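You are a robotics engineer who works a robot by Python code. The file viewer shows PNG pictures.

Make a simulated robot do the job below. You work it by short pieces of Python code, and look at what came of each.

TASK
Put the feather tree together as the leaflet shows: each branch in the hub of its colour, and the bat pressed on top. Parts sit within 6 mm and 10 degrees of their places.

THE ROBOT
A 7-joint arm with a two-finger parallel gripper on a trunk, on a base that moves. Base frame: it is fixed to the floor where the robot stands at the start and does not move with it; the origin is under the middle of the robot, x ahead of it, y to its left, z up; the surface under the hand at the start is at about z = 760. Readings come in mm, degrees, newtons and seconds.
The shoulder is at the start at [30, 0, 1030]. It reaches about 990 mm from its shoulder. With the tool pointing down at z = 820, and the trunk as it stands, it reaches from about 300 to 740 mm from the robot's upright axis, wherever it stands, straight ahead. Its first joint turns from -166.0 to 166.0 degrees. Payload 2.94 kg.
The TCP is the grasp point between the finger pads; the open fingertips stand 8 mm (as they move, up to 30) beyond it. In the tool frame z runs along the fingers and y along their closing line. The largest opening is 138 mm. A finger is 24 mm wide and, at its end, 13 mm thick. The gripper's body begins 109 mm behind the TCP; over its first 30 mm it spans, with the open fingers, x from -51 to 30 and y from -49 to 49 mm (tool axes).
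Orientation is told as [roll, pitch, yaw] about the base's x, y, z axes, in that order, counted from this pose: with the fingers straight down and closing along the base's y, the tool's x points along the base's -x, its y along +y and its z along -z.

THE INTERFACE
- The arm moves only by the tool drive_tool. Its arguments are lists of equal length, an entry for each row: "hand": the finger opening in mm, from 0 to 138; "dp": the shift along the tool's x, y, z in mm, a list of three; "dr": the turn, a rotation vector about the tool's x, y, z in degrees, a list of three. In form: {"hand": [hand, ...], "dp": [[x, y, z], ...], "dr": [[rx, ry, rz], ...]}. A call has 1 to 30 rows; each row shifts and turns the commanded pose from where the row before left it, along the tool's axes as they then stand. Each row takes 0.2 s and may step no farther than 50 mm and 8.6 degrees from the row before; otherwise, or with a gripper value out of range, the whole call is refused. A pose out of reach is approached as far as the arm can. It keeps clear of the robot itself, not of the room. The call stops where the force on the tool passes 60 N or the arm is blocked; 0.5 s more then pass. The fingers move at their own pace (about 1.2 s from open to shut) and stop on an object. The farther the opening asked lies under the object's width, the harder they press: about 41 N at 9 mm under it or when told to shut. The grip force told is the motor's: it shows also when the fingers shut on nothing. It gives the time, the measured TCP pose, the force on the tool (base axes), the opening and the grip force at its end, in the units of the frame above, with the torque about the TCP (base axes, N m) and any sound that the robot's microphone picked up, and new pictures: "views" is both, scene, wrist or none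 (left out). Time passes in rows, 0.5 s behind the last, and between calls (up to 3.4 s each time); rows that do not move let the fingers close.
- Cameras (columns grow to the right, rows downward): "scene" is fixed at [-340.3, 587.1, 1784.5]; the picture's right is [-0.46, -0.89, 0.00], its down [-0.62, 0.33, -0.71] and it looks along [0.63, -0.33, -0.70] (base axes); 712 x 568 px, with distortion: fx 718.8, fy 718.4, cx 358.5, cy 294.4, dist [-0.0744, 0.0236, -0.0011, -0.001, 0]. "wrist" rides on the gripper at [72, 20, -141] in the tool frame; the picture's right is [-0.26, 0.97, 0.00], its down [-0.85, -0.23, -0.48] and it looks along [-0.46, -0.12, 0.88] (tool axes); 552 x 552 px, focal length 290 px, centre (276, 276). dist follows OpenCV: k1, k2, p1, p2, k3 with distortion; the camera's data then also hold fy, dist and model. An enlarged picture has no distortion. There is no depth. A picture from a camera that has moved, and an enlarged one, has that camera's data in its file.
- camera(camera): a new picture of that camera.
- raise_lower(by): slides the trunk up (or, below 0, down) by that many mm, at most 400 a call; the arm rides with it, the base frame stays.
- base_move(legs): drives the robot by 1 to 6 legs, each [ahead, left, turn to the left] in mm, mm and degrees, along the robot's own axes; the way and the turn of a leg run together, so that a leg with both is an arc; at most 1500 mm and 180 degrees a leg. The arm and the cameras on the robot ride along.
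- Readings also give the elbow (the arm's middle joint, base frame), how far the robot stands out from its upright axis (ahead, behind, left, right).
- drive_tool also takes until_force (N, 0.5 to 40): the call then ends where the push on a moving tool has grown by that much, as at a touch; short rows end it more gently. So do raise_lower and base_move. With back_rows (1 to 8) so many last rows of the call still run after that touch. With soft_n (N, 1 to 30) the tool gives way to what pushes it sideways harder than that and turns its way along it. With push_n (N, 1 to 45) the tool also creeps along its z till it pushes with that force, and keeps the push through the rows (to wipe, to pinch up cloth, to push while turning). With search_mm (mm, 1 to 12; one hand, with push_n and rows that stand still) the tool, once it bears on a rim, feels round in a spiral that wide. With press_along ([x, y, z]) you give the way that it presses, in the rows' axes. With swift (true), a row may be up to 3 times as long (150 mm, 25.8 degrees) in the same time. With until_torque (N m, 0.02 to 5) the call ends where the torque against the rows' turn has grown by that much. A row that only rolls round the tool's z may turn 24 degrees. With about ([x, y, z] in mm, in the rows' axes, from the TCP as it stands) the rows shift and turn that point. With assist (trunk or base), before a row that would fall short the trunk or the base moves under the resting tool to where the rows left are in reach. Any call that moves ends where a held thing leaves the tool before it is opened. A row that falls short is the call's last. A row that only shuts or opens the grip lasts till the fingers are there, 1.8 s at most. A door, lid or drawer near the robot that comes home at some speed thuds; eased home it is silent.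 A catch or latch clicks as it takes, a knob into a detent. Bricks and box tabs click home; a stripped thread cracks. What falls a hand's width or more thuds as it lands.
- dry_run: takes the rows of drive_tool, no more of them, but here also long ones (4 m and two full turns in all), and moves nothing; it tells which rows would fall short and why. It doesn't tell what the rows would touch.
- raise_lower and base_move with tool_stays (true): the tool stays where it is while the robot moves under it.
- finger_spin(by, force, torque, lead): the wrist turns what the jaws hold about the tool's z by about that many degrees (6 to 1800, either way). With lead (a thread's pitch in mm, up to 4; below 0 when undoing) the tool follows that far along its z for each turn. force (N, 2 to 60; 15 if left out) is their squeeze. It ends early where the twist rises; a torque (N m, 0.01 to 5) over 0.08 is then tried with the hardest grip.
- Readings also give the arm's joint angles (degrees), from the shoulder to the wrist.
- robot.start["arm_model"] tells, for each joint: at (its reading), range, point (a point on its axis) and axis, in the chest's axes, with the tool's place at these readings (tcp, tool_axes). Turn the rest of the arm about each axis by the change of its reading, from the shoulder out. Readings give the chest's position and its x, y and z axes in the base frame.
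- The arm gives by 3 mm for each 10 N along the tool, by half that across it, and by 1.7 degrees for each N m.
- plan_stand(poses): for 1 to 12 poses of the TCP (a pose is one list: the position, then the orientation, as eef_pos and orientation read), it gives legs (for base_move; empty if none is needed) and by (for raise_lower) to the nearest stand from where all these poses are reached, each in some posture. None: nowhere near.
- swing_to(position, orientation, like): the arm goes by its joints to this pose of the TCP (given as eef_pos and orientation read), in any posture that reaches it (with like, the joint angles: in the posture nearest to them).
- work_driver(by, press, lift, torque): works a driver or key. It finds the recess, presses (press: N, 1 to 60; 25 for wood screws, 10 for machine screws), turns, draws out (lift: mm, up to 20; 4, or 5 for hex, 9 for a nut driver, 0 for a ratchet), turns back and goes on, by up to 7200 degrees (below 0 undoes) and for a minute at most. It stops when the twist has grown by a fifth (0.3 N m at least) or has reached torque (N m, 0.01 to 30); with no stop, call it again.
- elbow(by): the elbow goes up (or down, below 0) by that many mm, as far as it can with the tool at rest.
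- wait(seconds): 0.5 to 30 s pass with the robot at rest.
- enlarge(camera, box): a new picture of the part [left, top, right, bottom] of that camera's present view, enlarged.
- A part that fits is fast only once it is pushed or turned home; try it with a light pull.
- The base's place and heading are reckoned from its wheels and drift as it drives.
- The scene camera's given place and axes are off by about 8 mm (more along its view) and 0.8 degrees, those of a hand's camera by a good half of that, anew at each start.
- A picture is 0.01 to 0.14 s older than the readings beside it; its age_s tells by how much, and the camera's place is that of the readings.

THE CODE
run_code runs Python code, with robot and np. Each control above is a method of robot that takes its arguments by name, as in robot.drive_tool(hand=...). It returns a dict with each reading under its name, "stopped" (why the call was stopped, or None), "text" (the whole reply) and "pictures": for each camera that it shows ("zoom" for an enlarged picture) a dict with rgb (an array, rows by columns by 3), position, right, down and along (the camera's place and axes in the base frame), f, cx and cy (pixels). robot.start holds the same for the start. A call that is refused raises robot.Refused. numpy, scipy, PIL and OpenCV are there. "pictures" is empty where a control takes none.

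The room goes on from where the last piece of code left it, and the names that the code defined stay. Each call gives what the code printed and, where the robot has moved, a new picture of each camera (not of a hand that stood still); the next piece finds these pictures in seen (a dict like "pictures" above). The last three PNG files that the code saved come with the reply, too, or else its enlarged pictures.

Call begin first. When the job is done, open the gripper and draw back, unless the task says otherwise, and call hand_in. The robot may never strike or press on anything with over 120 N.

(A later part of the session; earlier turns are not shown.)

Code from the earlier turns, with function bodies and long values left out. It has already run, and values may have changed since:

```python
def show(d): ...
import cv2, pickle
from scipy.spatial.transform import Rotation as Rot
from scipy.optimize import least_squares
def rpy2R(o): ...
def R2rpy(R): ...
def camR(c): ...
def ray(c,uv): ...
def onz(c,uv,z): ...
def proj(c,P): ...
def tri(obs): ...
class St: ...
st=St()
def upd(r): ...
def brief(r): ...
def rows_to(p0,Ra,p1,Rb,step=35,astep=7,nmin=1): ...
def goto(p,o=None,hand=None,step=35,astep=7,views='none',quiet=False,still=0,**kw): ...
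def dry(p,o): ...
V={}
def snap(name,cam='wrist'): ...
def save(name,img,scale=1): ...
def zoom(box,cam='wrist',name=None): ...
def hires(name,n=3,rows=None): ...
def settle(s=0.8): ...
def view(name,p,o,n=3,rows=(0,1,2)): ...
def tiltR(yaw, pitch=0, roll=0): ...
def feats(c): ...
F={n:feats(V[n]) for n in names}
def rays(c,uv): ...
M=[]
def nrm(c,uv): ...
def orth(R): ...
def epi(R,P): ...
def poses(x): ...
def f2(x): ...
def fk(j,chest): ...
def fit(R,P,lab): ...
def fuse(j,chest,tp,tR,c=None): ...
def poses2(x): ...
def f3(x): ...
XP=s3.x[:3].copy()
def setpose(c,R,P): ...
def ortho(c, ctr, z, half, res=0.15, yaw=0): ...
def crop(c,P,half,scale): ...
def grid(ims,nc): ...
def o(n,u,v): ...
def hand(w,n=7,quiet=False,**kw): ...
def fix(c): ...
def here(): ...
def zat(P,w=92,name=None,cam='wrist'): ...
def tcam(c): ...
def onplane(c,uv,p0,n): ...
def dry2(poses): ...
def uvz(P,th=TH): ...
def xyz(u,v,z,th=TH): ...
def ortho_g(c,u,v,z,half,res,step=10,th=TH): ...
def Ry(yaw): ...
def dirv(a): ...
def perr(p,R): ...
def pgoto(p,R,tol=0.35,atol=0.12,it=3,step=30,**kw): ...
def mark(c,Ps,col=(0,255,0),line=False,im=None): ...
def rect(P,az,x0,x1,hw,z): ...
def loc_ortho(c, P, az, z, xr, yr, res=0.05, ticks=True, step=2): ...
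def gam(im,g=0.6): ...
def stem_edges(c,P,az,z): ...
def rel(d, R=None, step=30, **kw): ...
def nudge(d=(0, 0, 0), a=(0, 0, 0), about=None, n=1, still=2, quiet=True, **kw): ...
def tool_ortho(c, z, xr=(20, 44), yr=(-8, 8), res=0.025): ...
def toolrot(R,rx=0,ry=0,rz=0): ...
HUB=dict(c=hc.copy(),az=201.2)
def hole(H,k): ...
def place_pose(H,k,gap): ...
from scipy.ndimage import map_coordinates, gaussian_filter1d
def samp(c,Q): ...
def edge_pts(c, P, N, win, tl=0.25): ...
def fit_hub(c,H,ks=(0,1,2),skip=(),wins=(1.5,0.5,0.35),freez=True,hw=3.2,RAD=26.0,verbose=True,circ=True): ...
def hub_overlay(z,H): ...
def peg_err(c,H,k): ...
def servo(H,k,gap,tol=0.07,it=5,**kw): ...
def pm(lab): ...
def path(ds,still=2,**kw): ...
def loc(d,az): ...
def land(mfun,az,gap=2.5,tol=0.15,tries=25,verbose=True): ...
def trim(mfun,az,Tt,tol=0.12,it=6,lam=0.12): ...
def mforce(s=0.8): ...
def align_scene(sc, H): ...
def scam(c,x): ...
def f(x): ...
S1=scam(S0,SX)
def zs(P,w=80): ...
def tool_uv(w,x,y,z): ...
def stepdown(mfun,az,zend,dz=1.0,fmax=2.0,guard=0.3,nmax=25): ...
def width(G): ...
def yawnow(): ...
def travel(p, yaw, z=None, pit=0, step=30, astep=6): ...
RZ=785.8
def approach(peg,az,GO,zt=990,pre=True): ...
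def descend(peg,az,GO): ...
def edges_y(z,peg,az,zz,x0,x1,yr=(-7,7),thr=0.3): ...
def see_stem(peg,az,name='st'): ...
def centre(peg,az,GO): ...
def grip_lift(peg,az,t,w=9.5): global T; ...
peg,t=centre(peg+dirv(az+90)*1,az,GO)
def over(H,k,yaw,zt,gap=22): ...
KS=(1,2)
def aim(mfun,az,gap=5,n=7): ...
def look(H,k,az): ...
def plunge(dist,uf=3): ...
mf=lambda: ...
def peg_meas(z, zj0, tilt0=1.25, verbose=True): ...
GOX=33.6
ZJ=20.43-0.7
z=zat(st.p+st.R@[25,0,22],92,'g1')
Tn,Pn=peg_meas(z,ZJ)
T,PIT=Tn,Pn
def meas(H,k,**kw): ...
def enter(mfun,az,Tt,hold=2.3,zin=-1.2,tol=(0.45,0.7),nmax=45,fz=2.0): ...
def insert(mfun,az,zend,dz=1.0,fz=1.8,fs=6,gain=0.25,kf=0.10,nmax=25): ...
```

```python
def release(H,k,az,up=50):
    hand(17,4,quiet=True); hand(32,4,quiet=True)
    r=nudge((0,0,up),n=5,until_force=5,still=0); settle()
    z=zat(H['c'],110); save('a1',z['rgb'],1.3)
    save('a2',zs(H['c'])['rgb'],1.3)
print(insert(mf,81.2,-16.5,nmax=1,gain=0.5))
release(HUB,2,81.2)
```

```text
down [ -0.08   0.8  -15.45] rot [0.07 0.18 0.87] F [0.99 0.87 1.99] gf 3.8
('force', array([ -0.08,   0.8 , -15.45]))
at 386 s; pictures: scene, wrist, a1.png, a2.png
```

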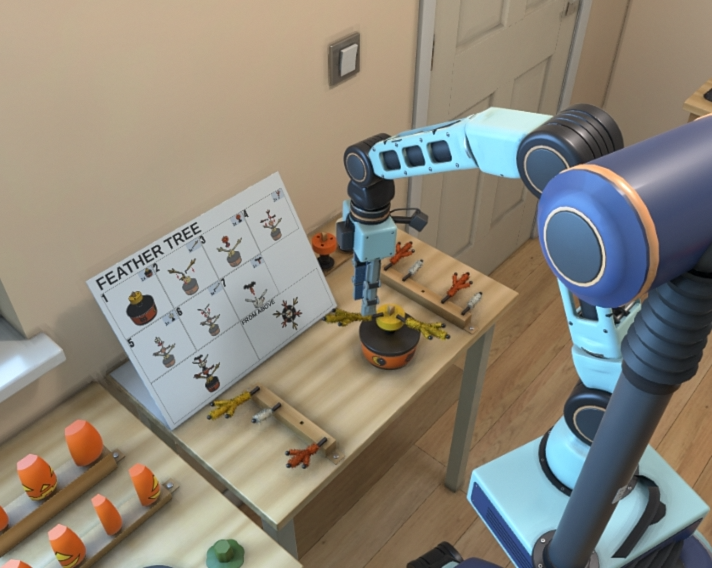

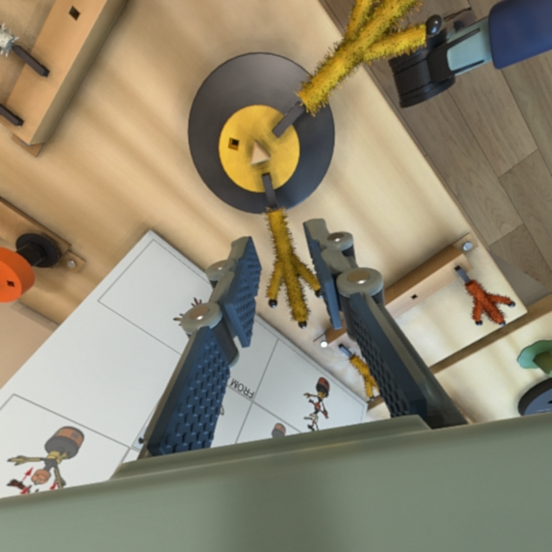

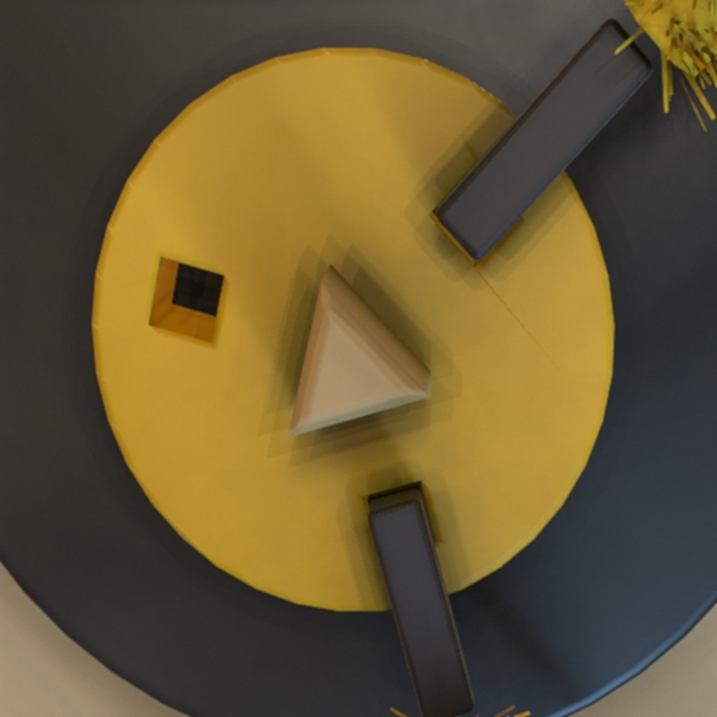

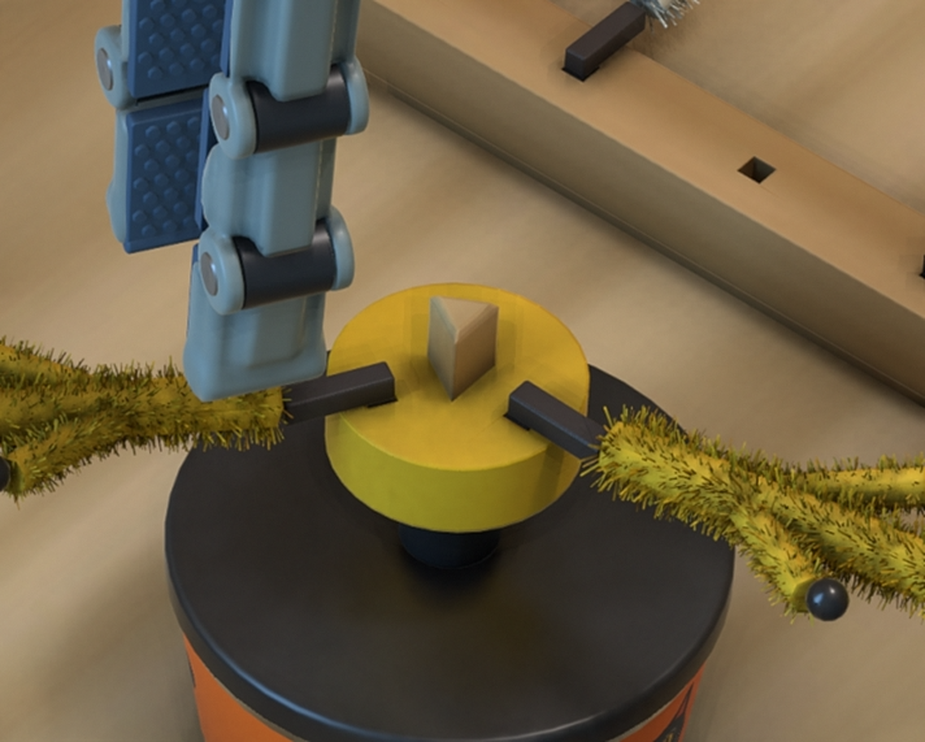

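```python
pts=[]
for a_,b_,m in M:
    if (a_,b_) in [('h0','h10'),('h1','h10'),('h0','h9'),('h1','h3'),('h0','h1')]:
        for i,j in m:
            P,res=tri([(V[a_],F[a_][0][i]),(V[b_],F[b_][0][j])])
            if max(res)<0.2: pts.append(uvz(P))
pts=np.array(pts); L=pts[(pts[:,0]>615)&(pts[:,2]>780)&(pts[:,1]>-80)&(pts[:,1]<330)]
s=least_squares(lambda x:x[0]+x[1]*(L[:,2]-762)+x[2]*L[:,1]-L[:,0],[612,.5,0],loss='cauchy'); print(len(L),s.x,np.median(np.abs(s.fun)))
n=xyz(1,0,-s.x[1]); p0=xyz(s.x[0],0,762)
for uv in [(87,281),(278,172),(337,306),(172,430)]: print(uvz(onplane(S1,uv,p0,n)))
```

```text
1868 [614.37   0.58   0.02] 0.2491749875265441
[ 768.49  323.99 1028.72]
[ 765.26  -96.14 1023.13]
[615.57 -93.83 764.08]
[619.14 327.68 770.27]
at 386 s; pictures: none, as the robot has not moved
```

```python
def pick(u,v,az,GO,zt,w=9.5):
    global GOX,ZJ,peg,t
    peg=xyz(u,v,RZ)
    travel([*(peg+dirv(az)*GO)[:2],850],az,z=zt)
    peg,t=see_stem(peg,az)
    assert np.linalg.norm(peg-xyz(u,v,RZ))<3.5
    tg=np.array([*(peg+dirv(az)*GO)[:2],806.5])
    pgoto(tg+[0,0,25],Ry(az),it=1,step=10)
    r=goto(tg,Ry(az),step=8,until_force=5,quiet=True)
    if r['stopped']: raise Exception('stopped')
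    settle()
    peg,t=centre(peg,az,GO)
    assert abs(t[1])<1.0 and abs(t[0]-GO)<1.5
    GOX=t[0]; ZJ=t[2]-0.7
    grip_lift(peg,az,t,w)
pick(563.6,173,110.9,34,960)
peg_meas(V['g1'],ZJ)
```

```text
pgoto it 0 err [-2.44  3.19  0.21] [ 0.15 -0.07  0.08] F [-1.4, -0.1, -0.1] j [-44.2, 41.4, -2.1, 80.6, 1.5, 58.2, -69.0]
hole back -3.21 sides 3.01 -3.29 hole in tool [30.04  0.82 64.05]
pgoto it 0 err [ 0.7  -0.39 -1.12] [ 0.08 -0.03  0.04] F [-1.1, 0.4, 0.0] j [-44.5, 42.8, -1.8, 81.2, 1.4, 56.1, -68.5]
hole back -3.61 sides 3.05 -3.29 hole in tool [34.67  0.83 20.86]
hole back -3.23 sides 3.03 -3.29 hole in tool [34.04  0.09 20.8 ]
open 10.6 gf 2.9 F [-0.09, -0.4, -0.04]
t 402.9 pos [453.6, 396.6, 825.8] ori [-0.3, -0.2, 111.3] F [-1.0, 0.1, 0.1] T [-0.03, -0.02, -0.02] open 10.6 gf 2.8 stopped None
   > joints allow a turn about the tool's z of: [270.0, -140.0]
T [34.21  0.09 35.1 ] open 10.6 gf 2.6
peg: joint 36.60 tip 39.72 ylo -2.96 -> tilt 1.46 [34.11  0.05 34.97]
at 404 s; pictures: scene, wrist, a1.png, a2.png, a3.png
```

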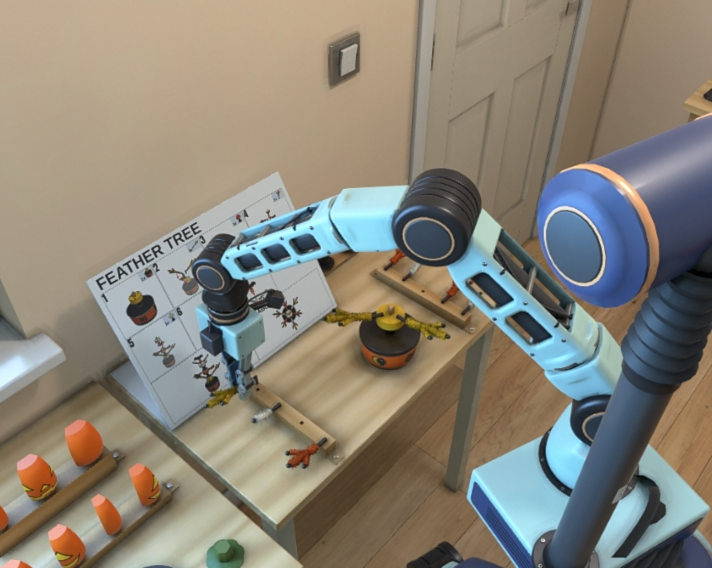

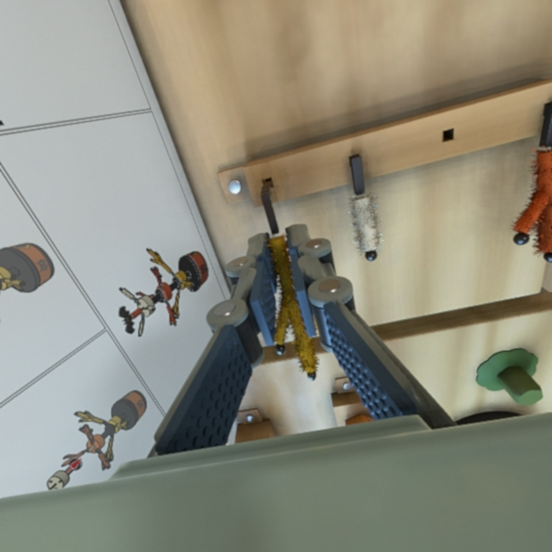

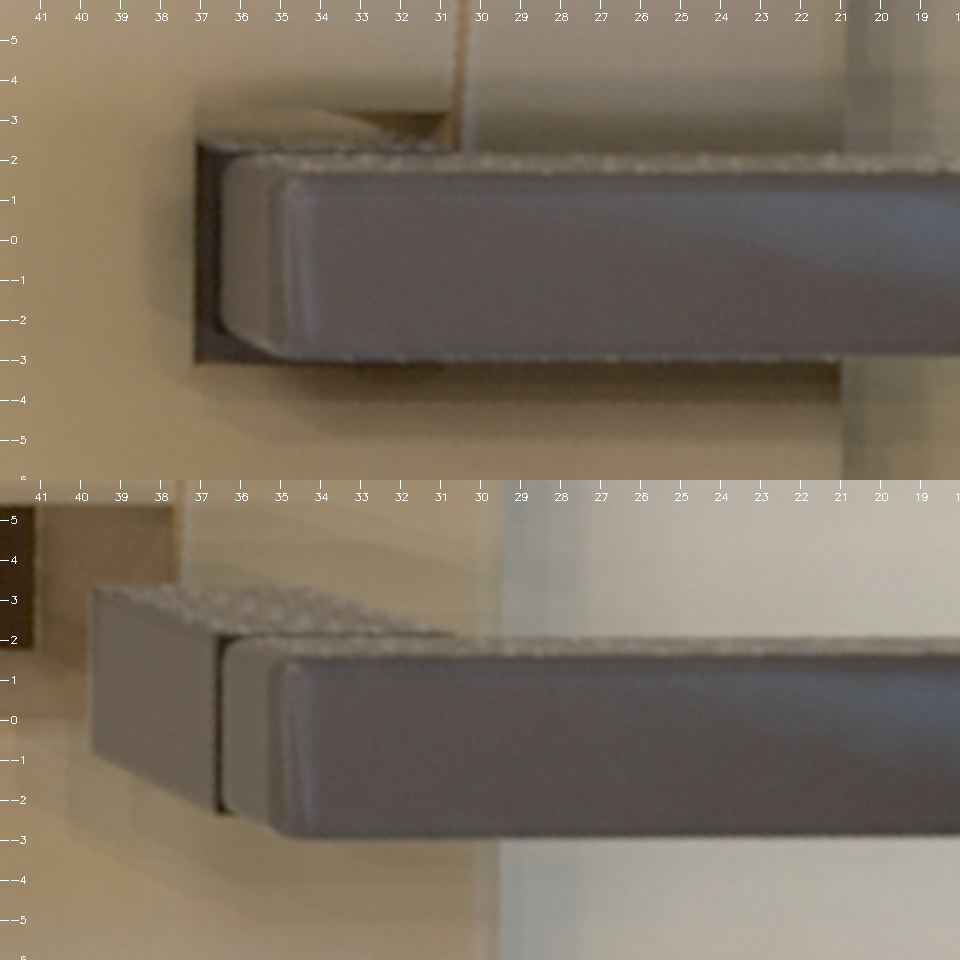

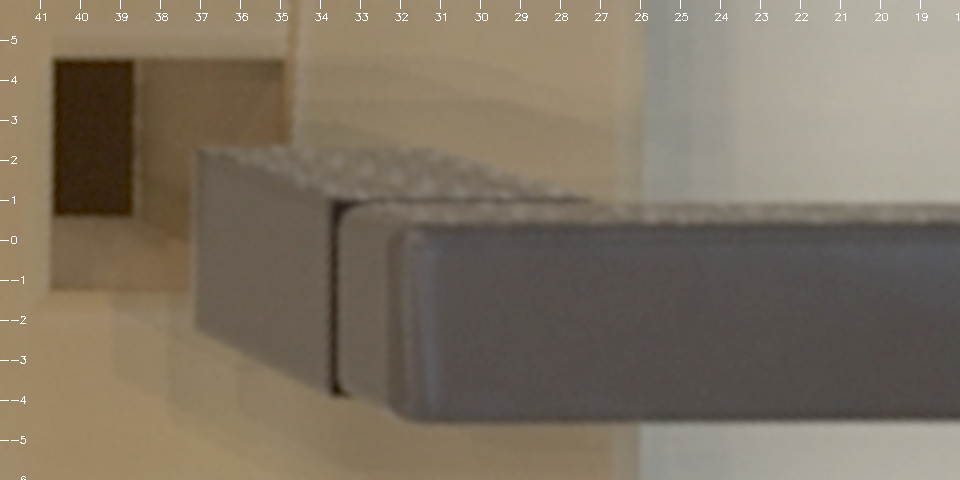

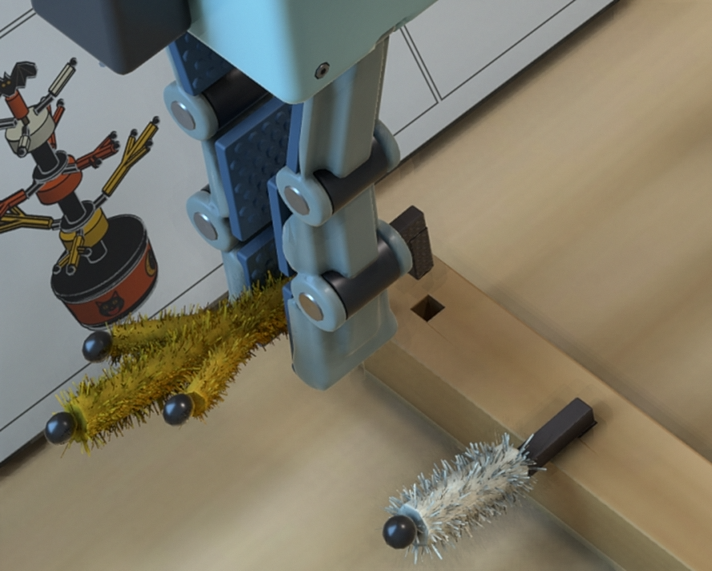

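```python
def fit_hub(c,H,ks=(0,1,2),skip=(),wins=(1.5,0.5,0.35),freez=True,hw=3.18,RAD=25.98,verbose=True,circ=True,waz=0.05):
    H=dict(c=H['c'].copy(),az=H['az']); z0=H['c'][2]; az0=H['az']
    def model(H):
        P=[];N=[]
        for k in ks:
            a=H['az']+120*k
            for e in range(4):
                if (k,e) in skip: continue
                n=dirv(a+90*e);t=dirv(a+90*e+90)
                for s_ in np.linspace(-2.4,2.4,7): P.append(hole(H,k)+n*hw+t*s_);N.append(n)
        nh=len(P)
        if circ:
            for a in np.arange(0,360,4): P.append(H['c']+dirv(az0+a)*RAD);N.append(dirv(az0+a))
        return np.array(P),np.array(N),nh
    for win in wins:
        P,N,nh=model(H); E,g=edge_pts(c,P,N,win); uv=proj(c,E); w=np.where((g>0.6)&(uv.min(1)>3)&(uv.max(1)<549),1.,0.); w[nh:]*=0.7
        if win>0.9 and circ: w[:nh]*=0.3
        D=np.array([ray(c,q)[1] for q in uv]);o_=c['position']
        def f(x):
            G=dict(c=H['c']+x[:3],az=H['az']+x[3]); P,N,_=model(G)
            Q=o_+D*((G['c'][2]-o_[2])/D[:,2])[:,None]
            return np.r_[((Q-P)*N).sum(1)*w,(G['c'][2]-z0)*(0.03 if freez else 1),np.full(10,(G['az']-az0)*waz)]
        s=least_squares(f,np.zeros(4),loss='cauchy',f_scale=max(0.05,win/8))
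        H=dict(c=H['c']+s.x[:3],az=H['az']+s.x[3])
    H['med']=np.median(np.abs(s.fun[:-11]))
    if verbose: print('hub',H['c'],round(H['az'],2),'med',H['med'].round(3))
    return H
def over(H,k,yaw,zt,gap=22):
    global T,PIT
    p,R=place_pose(H,k,gap); travel(p+[0,0,12],yaw,z=zt,pit=PIT,step=20,astep=5); pgoto(p,R,it=1,step=10)
    z=zat(st.p+st.R@[25,0,22],92,'g1'); T,PIT=peg_meas(z,ZJ); save('a2',tool_ortho(z,20.5,xr=(20,44),yr=(-6,6)))
    z=zat(H['c'],110,'sv'); G=fit_hub(z,H,wins=(2.5,1,0.5,0.35),ks=KS,waz=0.01); peg_err(z,G,k)
    save('a1',hub_overlay(z,G),1.4)
    print('open',st.last['opening'],'gf',st.last['gripper_force'])
    return G
T,PIT=peg_meas(V['g1'],ZJ); KS=(1,)
G=over(HUB,1,-38.8,960)
```

```text
peg: joint 36.60 tip 39.72 ylo -2.96 -> tilt 1.46 [34.11  0.05 34.97]
pgoto it 0 err [ 1.57  0.62 -0.35] [ 0.18 -0.1   0.06] F [0.5, 0.1, -0.3] j [-38.6, 21.9, -36.6, 103.2, 13.7, 58.7, 35.9]
pgoto it 0 err [-0.27 -0.6   0.56] [-0.23  0.13  0.04] F [-0.7, -0.1, -0.3] j [-37.9, 22.9, -35.9, 104.1, 14.9, 56.7, 35.0]
peg: joint 36.60 tip 39.80 ylo -2.76 -> tilt 1.77 [34.23  0.26 34.78]
hub [454.88  98.6  865.61] 200.99 med 0.02
  to hole (along,left,z) [  1.17  -0.99 -21.11] rot [-0.43 -0.12 -0.16]
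open 10.6 gf 2.6
at 417 s; pictures: scene, wrist, a2.png, a1.png
```

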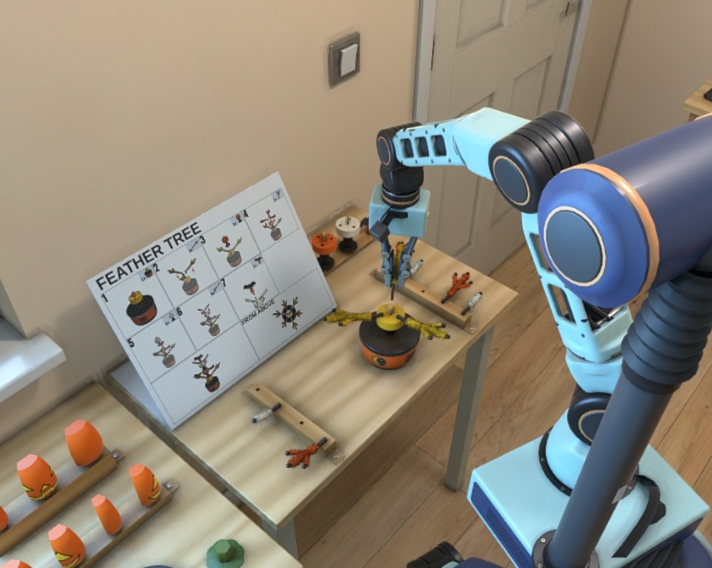

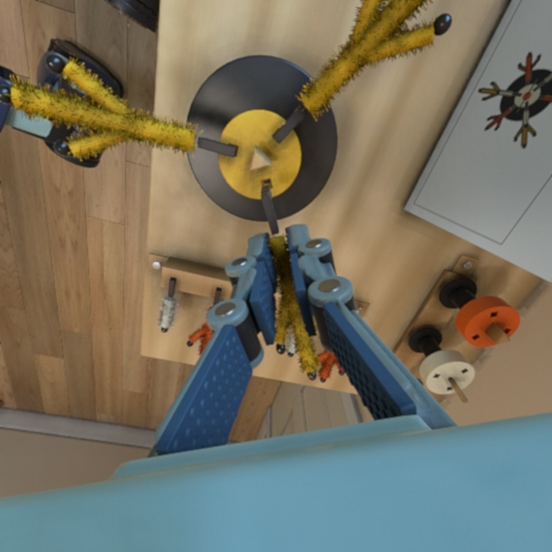

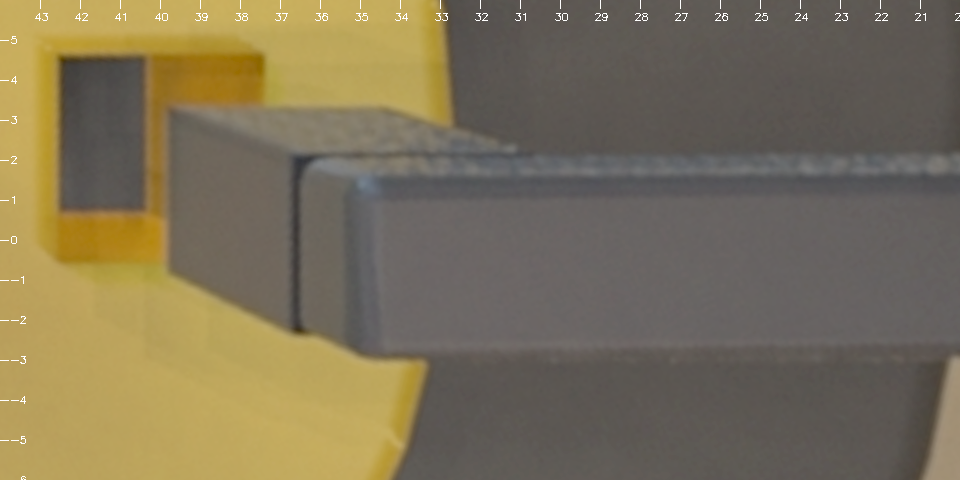

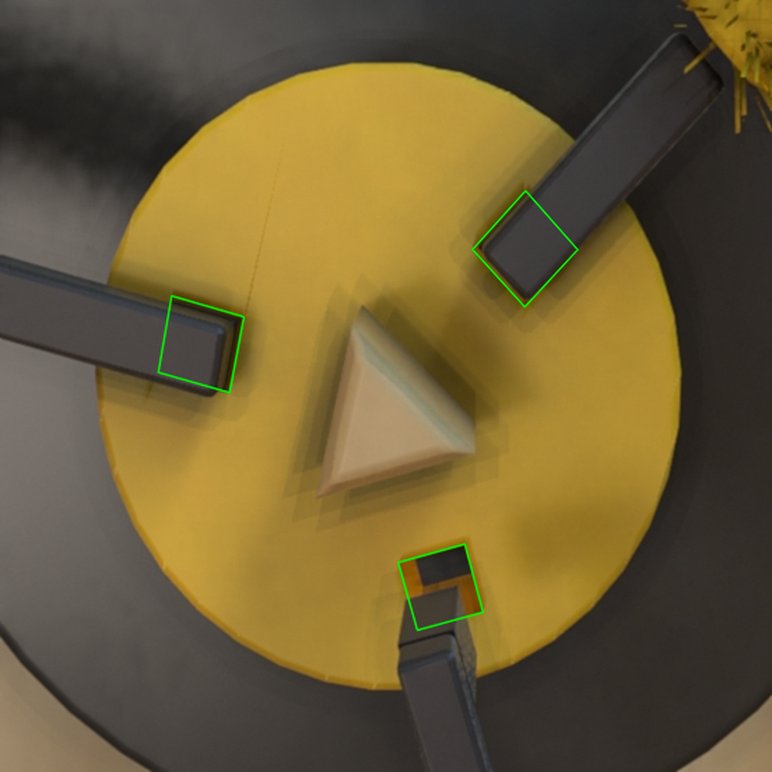

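```python
def seat(G,k,az):
    mf=lambda:meas(G,k,ks=KS,waz=0.3)
    res=enter(mf,az,T); print(res)
    if res[0]=='in': res=insert(mf,az,-16.0); print(res)
    look(G,k,az); return res
res=seat(G,1,-38.8)
```

```text
e [-1.17  1.02 21.15] rot [0.26 0.36 0.16] F [ 0.03  0.05 -0.03]
  e [ 0.56  0.26 15.84] rot [0.28 0.38 0.11] F [-0.16 -0.23 -0.14]
  e [-0.7   0.96 10.23] rot [0.3  0.38 0.18] F [ 0.15  0.28 -0.27]
  e [-0.53  0.79  4.19] rot [0.3  0.39 0.11] F [-0.07  0.01 -0.19]
  e [ 0.25 -0.58  3.22] rot [0.27 0.37 0.14] F [-0.01  0.46 -0.17]
  e [ 0.26 -0.58  3.2 ] rot [0.27 0.37 0.14] F [ 0.09  0.13 -0.14]
  e [-0.67 -0.74  1.74] rot [0.32 0.36 0.1 ] F [-0.24  0.15 -0.17]
  e [ 0.29 -0.53  1.66] rot [0.28 0.37 0.11] F [-0.15 -0.02 -0.03]
  e [-0.19 -0.67  0.12] rot [0.29 0.35 0.14] F [ 0.02  0.03 -0.1 ]
  e [-0.12  0.3  -1.03] rot [0.28 0.36 0.12] F [ 0.82 -0.55 -0.26]
  e [ 0.29  0.44 -1.  ] rot [0.27 0.46 0.13] F [-1.28 -0.59 -0.2 ]
  e [ 0.3   0.47 -3.06] rot [0.33 0.37 0.11] F [-0.12 -0.16  0.01]
('in', array([ 0.3 ,  0.47, -3.06]))
  down [ 0.28  0.48 -4.53] rot [0.35 0.36 0.12] F [-0.18  0.28 -0.1 ] gf 2.7
  down [ 0.28  0.5  -4.52] rot [0.35 0.36 0.12] F [-0.07 -0.35 -0.23] gf 2.9
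  down [ 0.29 -0.48 -6.56] rot [0.27 0.39 0.14] F [-0.49  0.    0.14] gf 2.8
  down [ 0.3  -0.48 -6.55] rot [0.31 0.35 0.16] F [-0.34 -0.11 -0.21] gf 3.2
  down [ 0.28 -0.5  -7.59] rot [0.26 0.38 0.14] F [-0.33  0.01 -0.01] gf 2.9
  down [ 0.27 -0.49 -8.65] rot [0.26 0.36 0.16] F [ 0.06 -0.2  -0.12] gf 2.7
  down [ 0.08  0.48 -8.68] rot [0.25 0.35 0.16] F [-0.26  0.04  0.16] gf 2.3
  down [ 0.06  0.46 -9.7 ] rot [0.3  0.38 0.15] F [-0.13  0.01  0.15] gf 3.1
  down [  0.06   0.45 -11.72] rot [0.3  0.33 0.09] F [ 0.14 -0.04 -0.07] gf 3.3
  down [  0.07   0.44 -11.73] rot [0.3  0.33 0.09] F [ 0.16  0.28 -0.36] gf 2.7
  down [  0.07   0.42 -13.74] rot [0.27 0.38 0.05] F [ 0.03 -0.1  -0.13] gf 2.9
  down [  0.06   0.45 -14.78] rot [0.25 0.33 0.09] F [ 0.19  0.05 -0.3 ] gf 2.5
  down [  0.07   0.47 -14.74] rot [0.28 0.29 0.13] F [ 0.01 -0.14 -0.05] gf 2.9
  down [  0.28   0.57 -15.77] rot [0.37 0.41 0.11] F [0.3  0.02 2.65] gf 2.6
('force', array([  0.28,   0.57, -15.77]))
at [  0.3    0.49 -15.78] rot [ 0.36  0.38 -0.1 ] F [0.78 0.04 2.51] open 10.6 2.3
at 449 s; pictures: scene, wrist, a1.png, a2.png
```

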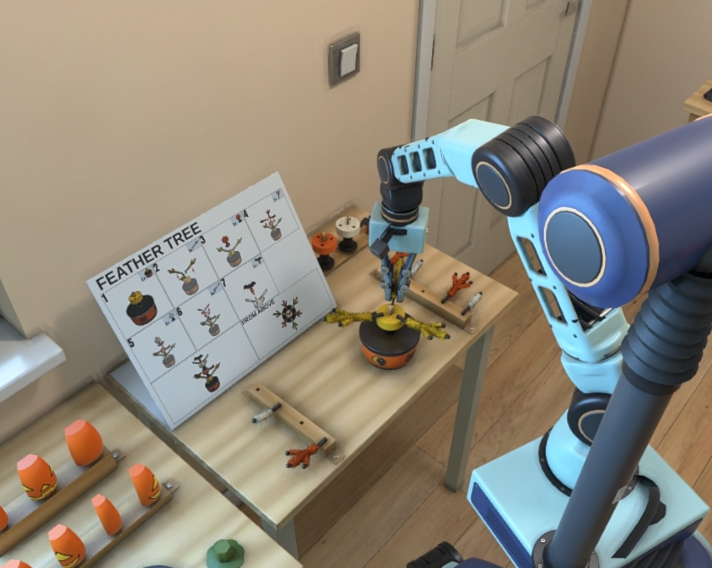

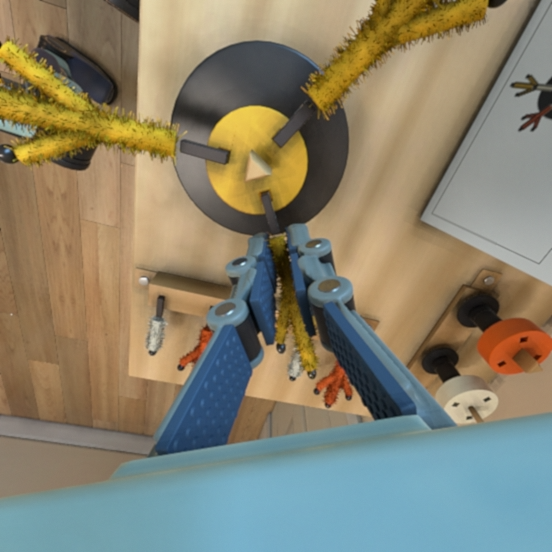

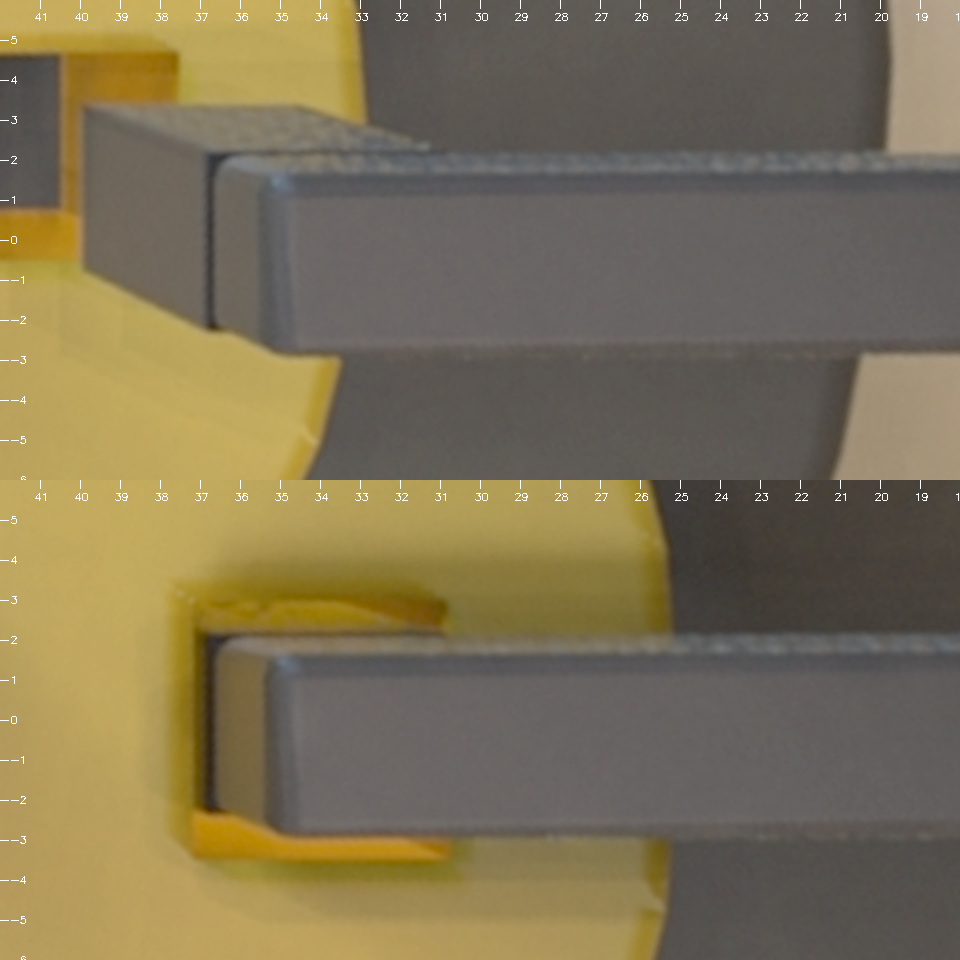

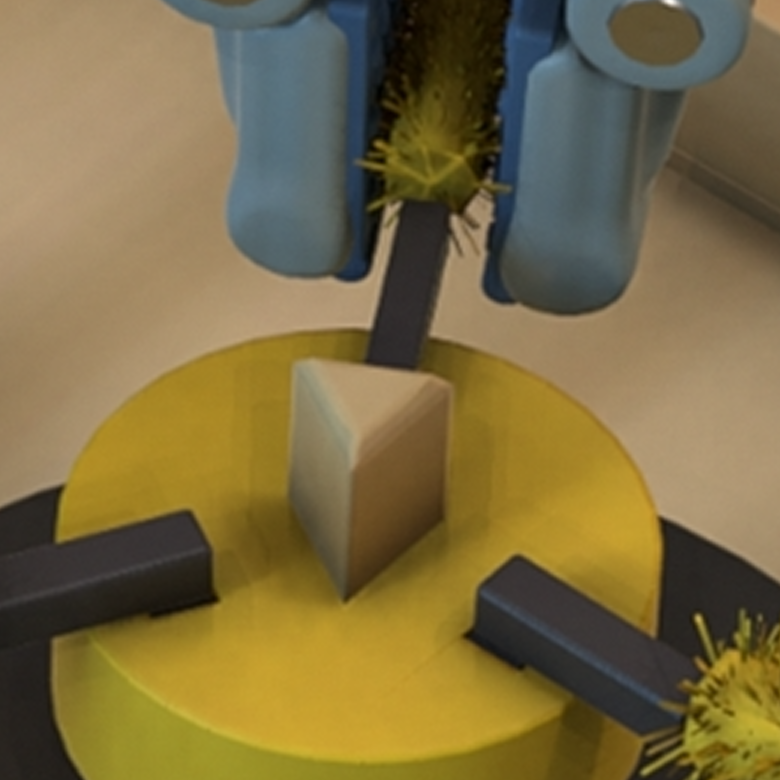

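```python
release(HUB,1,-38.8)
print(uvz([727.38,103.25,844]),uvz([752.7,31.4,863]))
def view2(name,p,yaw,zt=None,pit=0):
    travel(p,yaw,z=zt,pit=pit); settle(0.5); here(); c=fix(hires(name,3,(0,1,2))); return c
view2('k1',xyz(690,-215,960),21,zt=970)
view2('k2',xyz(700,-230,950),-69,zt=970)
save('a2',V['k1']['rgb'],0.7);save('a3',V['k2']['rgb'],0.7)
```

```text
[ 716.07 -164.28  844.  ] [ 713.96 -240.43  863.  ]
pgoto it 0 err [10.5   0.53 -9.49] [-0.15  0.27  2.18] F [0.9, 0.5, -0.2] j [-5.8, 66.9, -18.0, 12.3, 17.0, 101.1, -16.9]
pgoto it 0 err [ 23.93  -7.61 -15.5 ] [  0.09   0.21 -65.54] F [-1.4, 0.5, -0.2] j [-6.1, 67.2, -21.0, 12.8, 19.7, 100.6, 4.9]
at 465 s; pictures: scene, wrist, a1.png, a2.png, a3.png
```

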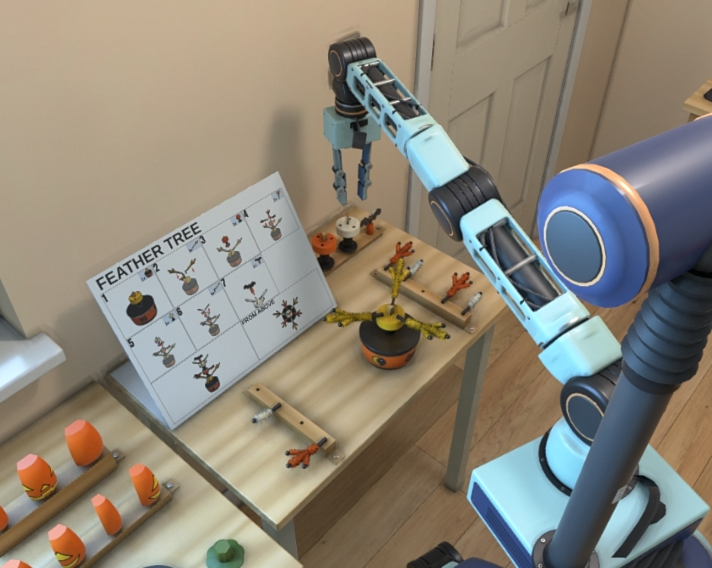

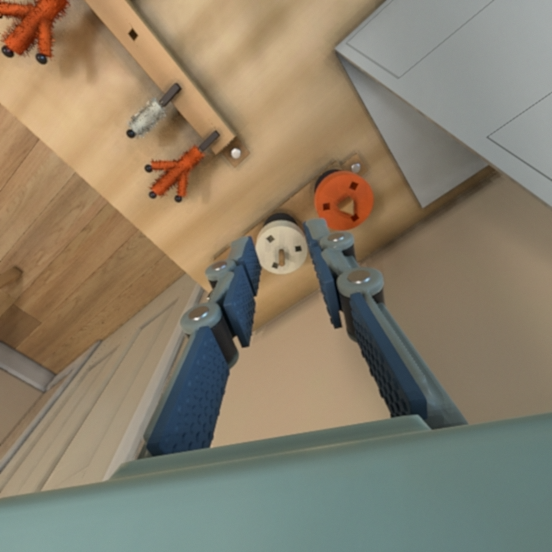

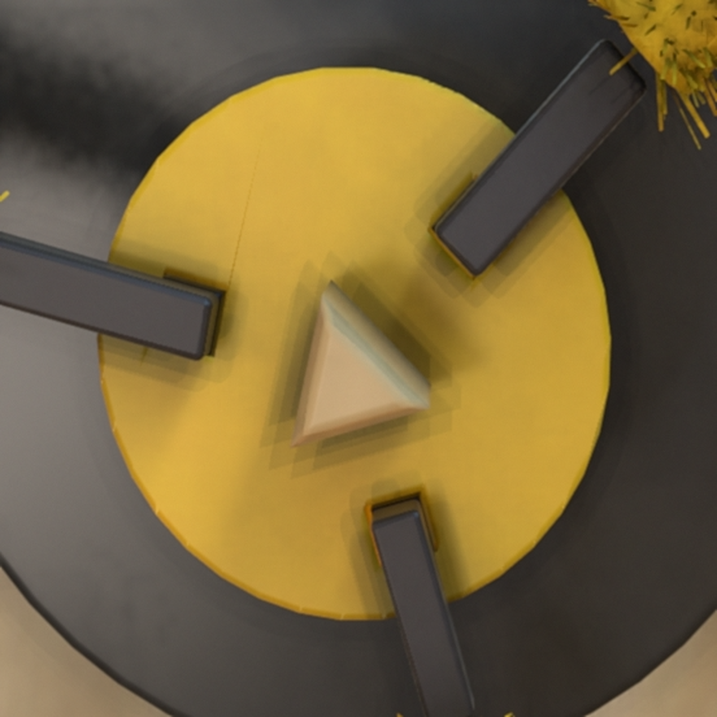

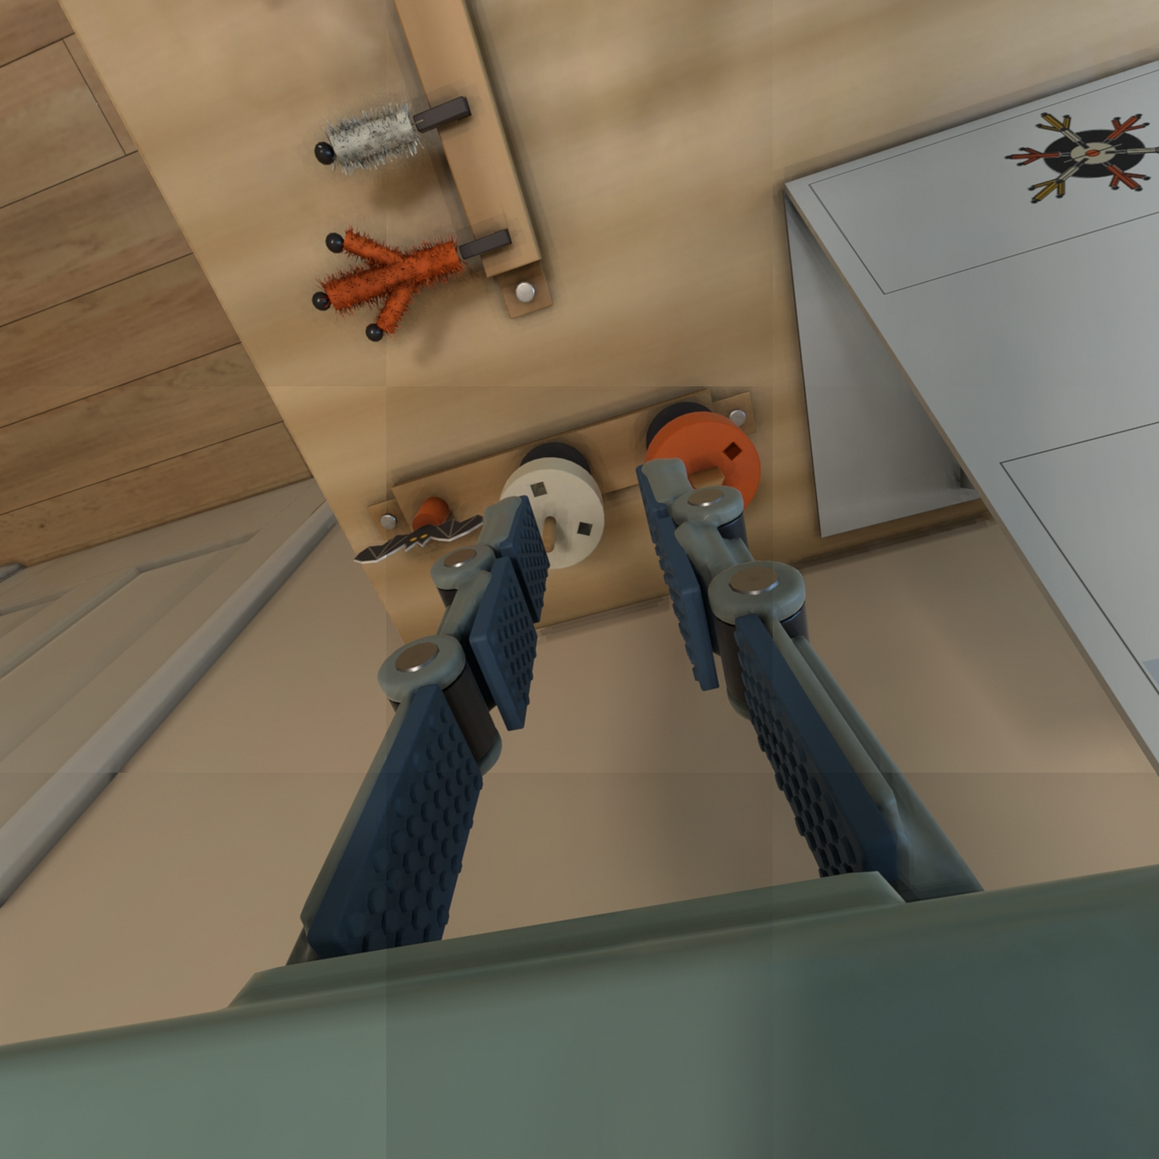

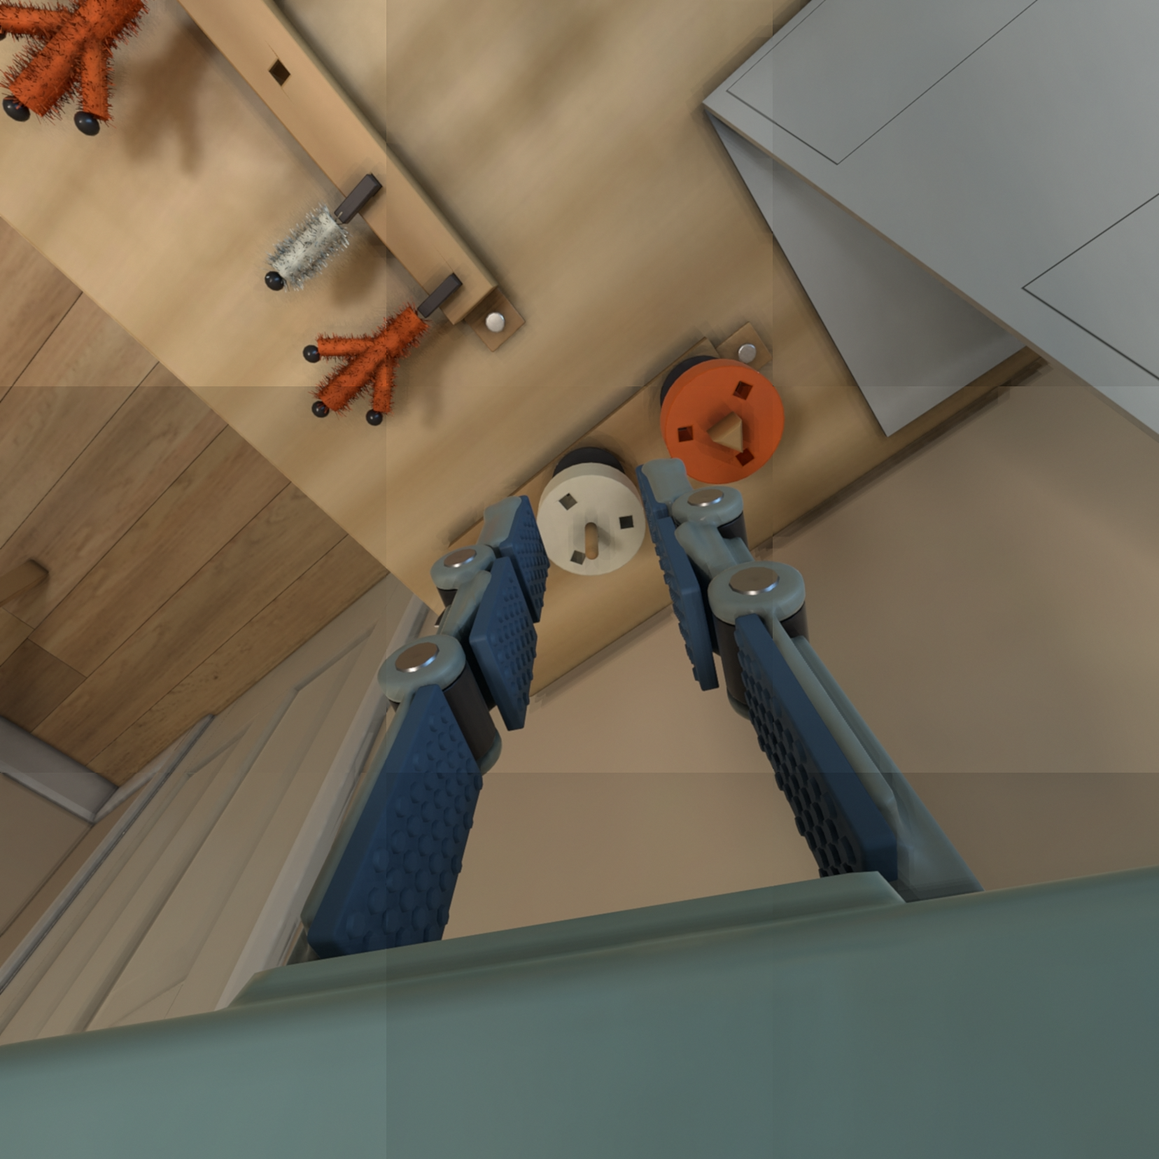

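```python
here(); st.yaw=R2rpy(st.R)[2]; print(st.yaw,st.last['text'])
_goto=goto
def short(r): return 'short' in r['text'] or 'reach' in r['text']
travel(xyz(600,-215,1000),21,z=1000)
print('knee',tri([(V['h8'],(462/.6,200/.6)),(V['h0'],(195/.7,115/.7))]))
print('table corners',uvz(onz(V['h7'],(152/.6,64/.6),762)),uvz(onz(V['h0'],(808/.7,196/.7),762)))
C={n:crop(V[n],xyz(716,-200,835),130*(1.5 if n[0]=='k' else 1),2.4/(1.5 if n[0]=='k' else 1)) for n in ['h7','h4','k1','k2']}
save('a1',grid([cv2.resize(c['rgb'],(624,624)) for c in C.values()],2))
save('a2',zs(xyz(716,-240,820))['rgb'],1.4)
```

```text
-3.456050558337929 time: 464.7
eef_pos: [711.5, 44.1, 963.8]
orientation: [0.0, -0.2, -3.5]
contact_force: [-0.1, -0.2, -0.6]
mean force: [0.09, 0.09, 0.44]
wrist_torque: [-0.02, 0.03, 0.02]
opening: 31.6
gripper_force: 0.0
joint angles: [-6.1, 67.2, -21.0, 12.8, 19.7, 100.6, 4.9]
elbow: [371.6, 22.3, 1138.5]
trunk travel left (down, up): [-250.0, 204.0]
robot x, y, heading: [4.7, 2.6, -0.0]
stands out: [763.0, 283.0, 283.0, 283.0]
chest position: [0.1, -0.5, 1029.5]
chest axes: [[1.0, 0.0, 0.0], [0.0, 1.0, 0.0], [0.0, 0.0, 1.0]]
pgoto it 0 err [-0.23 -0.39  0.37] [ 0.06 -0.08 -0.15] F [0.0, -0.2, 0.2] j [-12.8, 41.2, -22.4, 58.1, 14.6, 83.2, -27.4]
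knee (array([ 168.28, -136.22,  415.57]), [4.63, 4.63])
table corners [ 359.52 -377.01  762.  ] [361.55 329.63 762.  ]
at 469 s; pictures: scene, wrist, a1.png, a2.png
```

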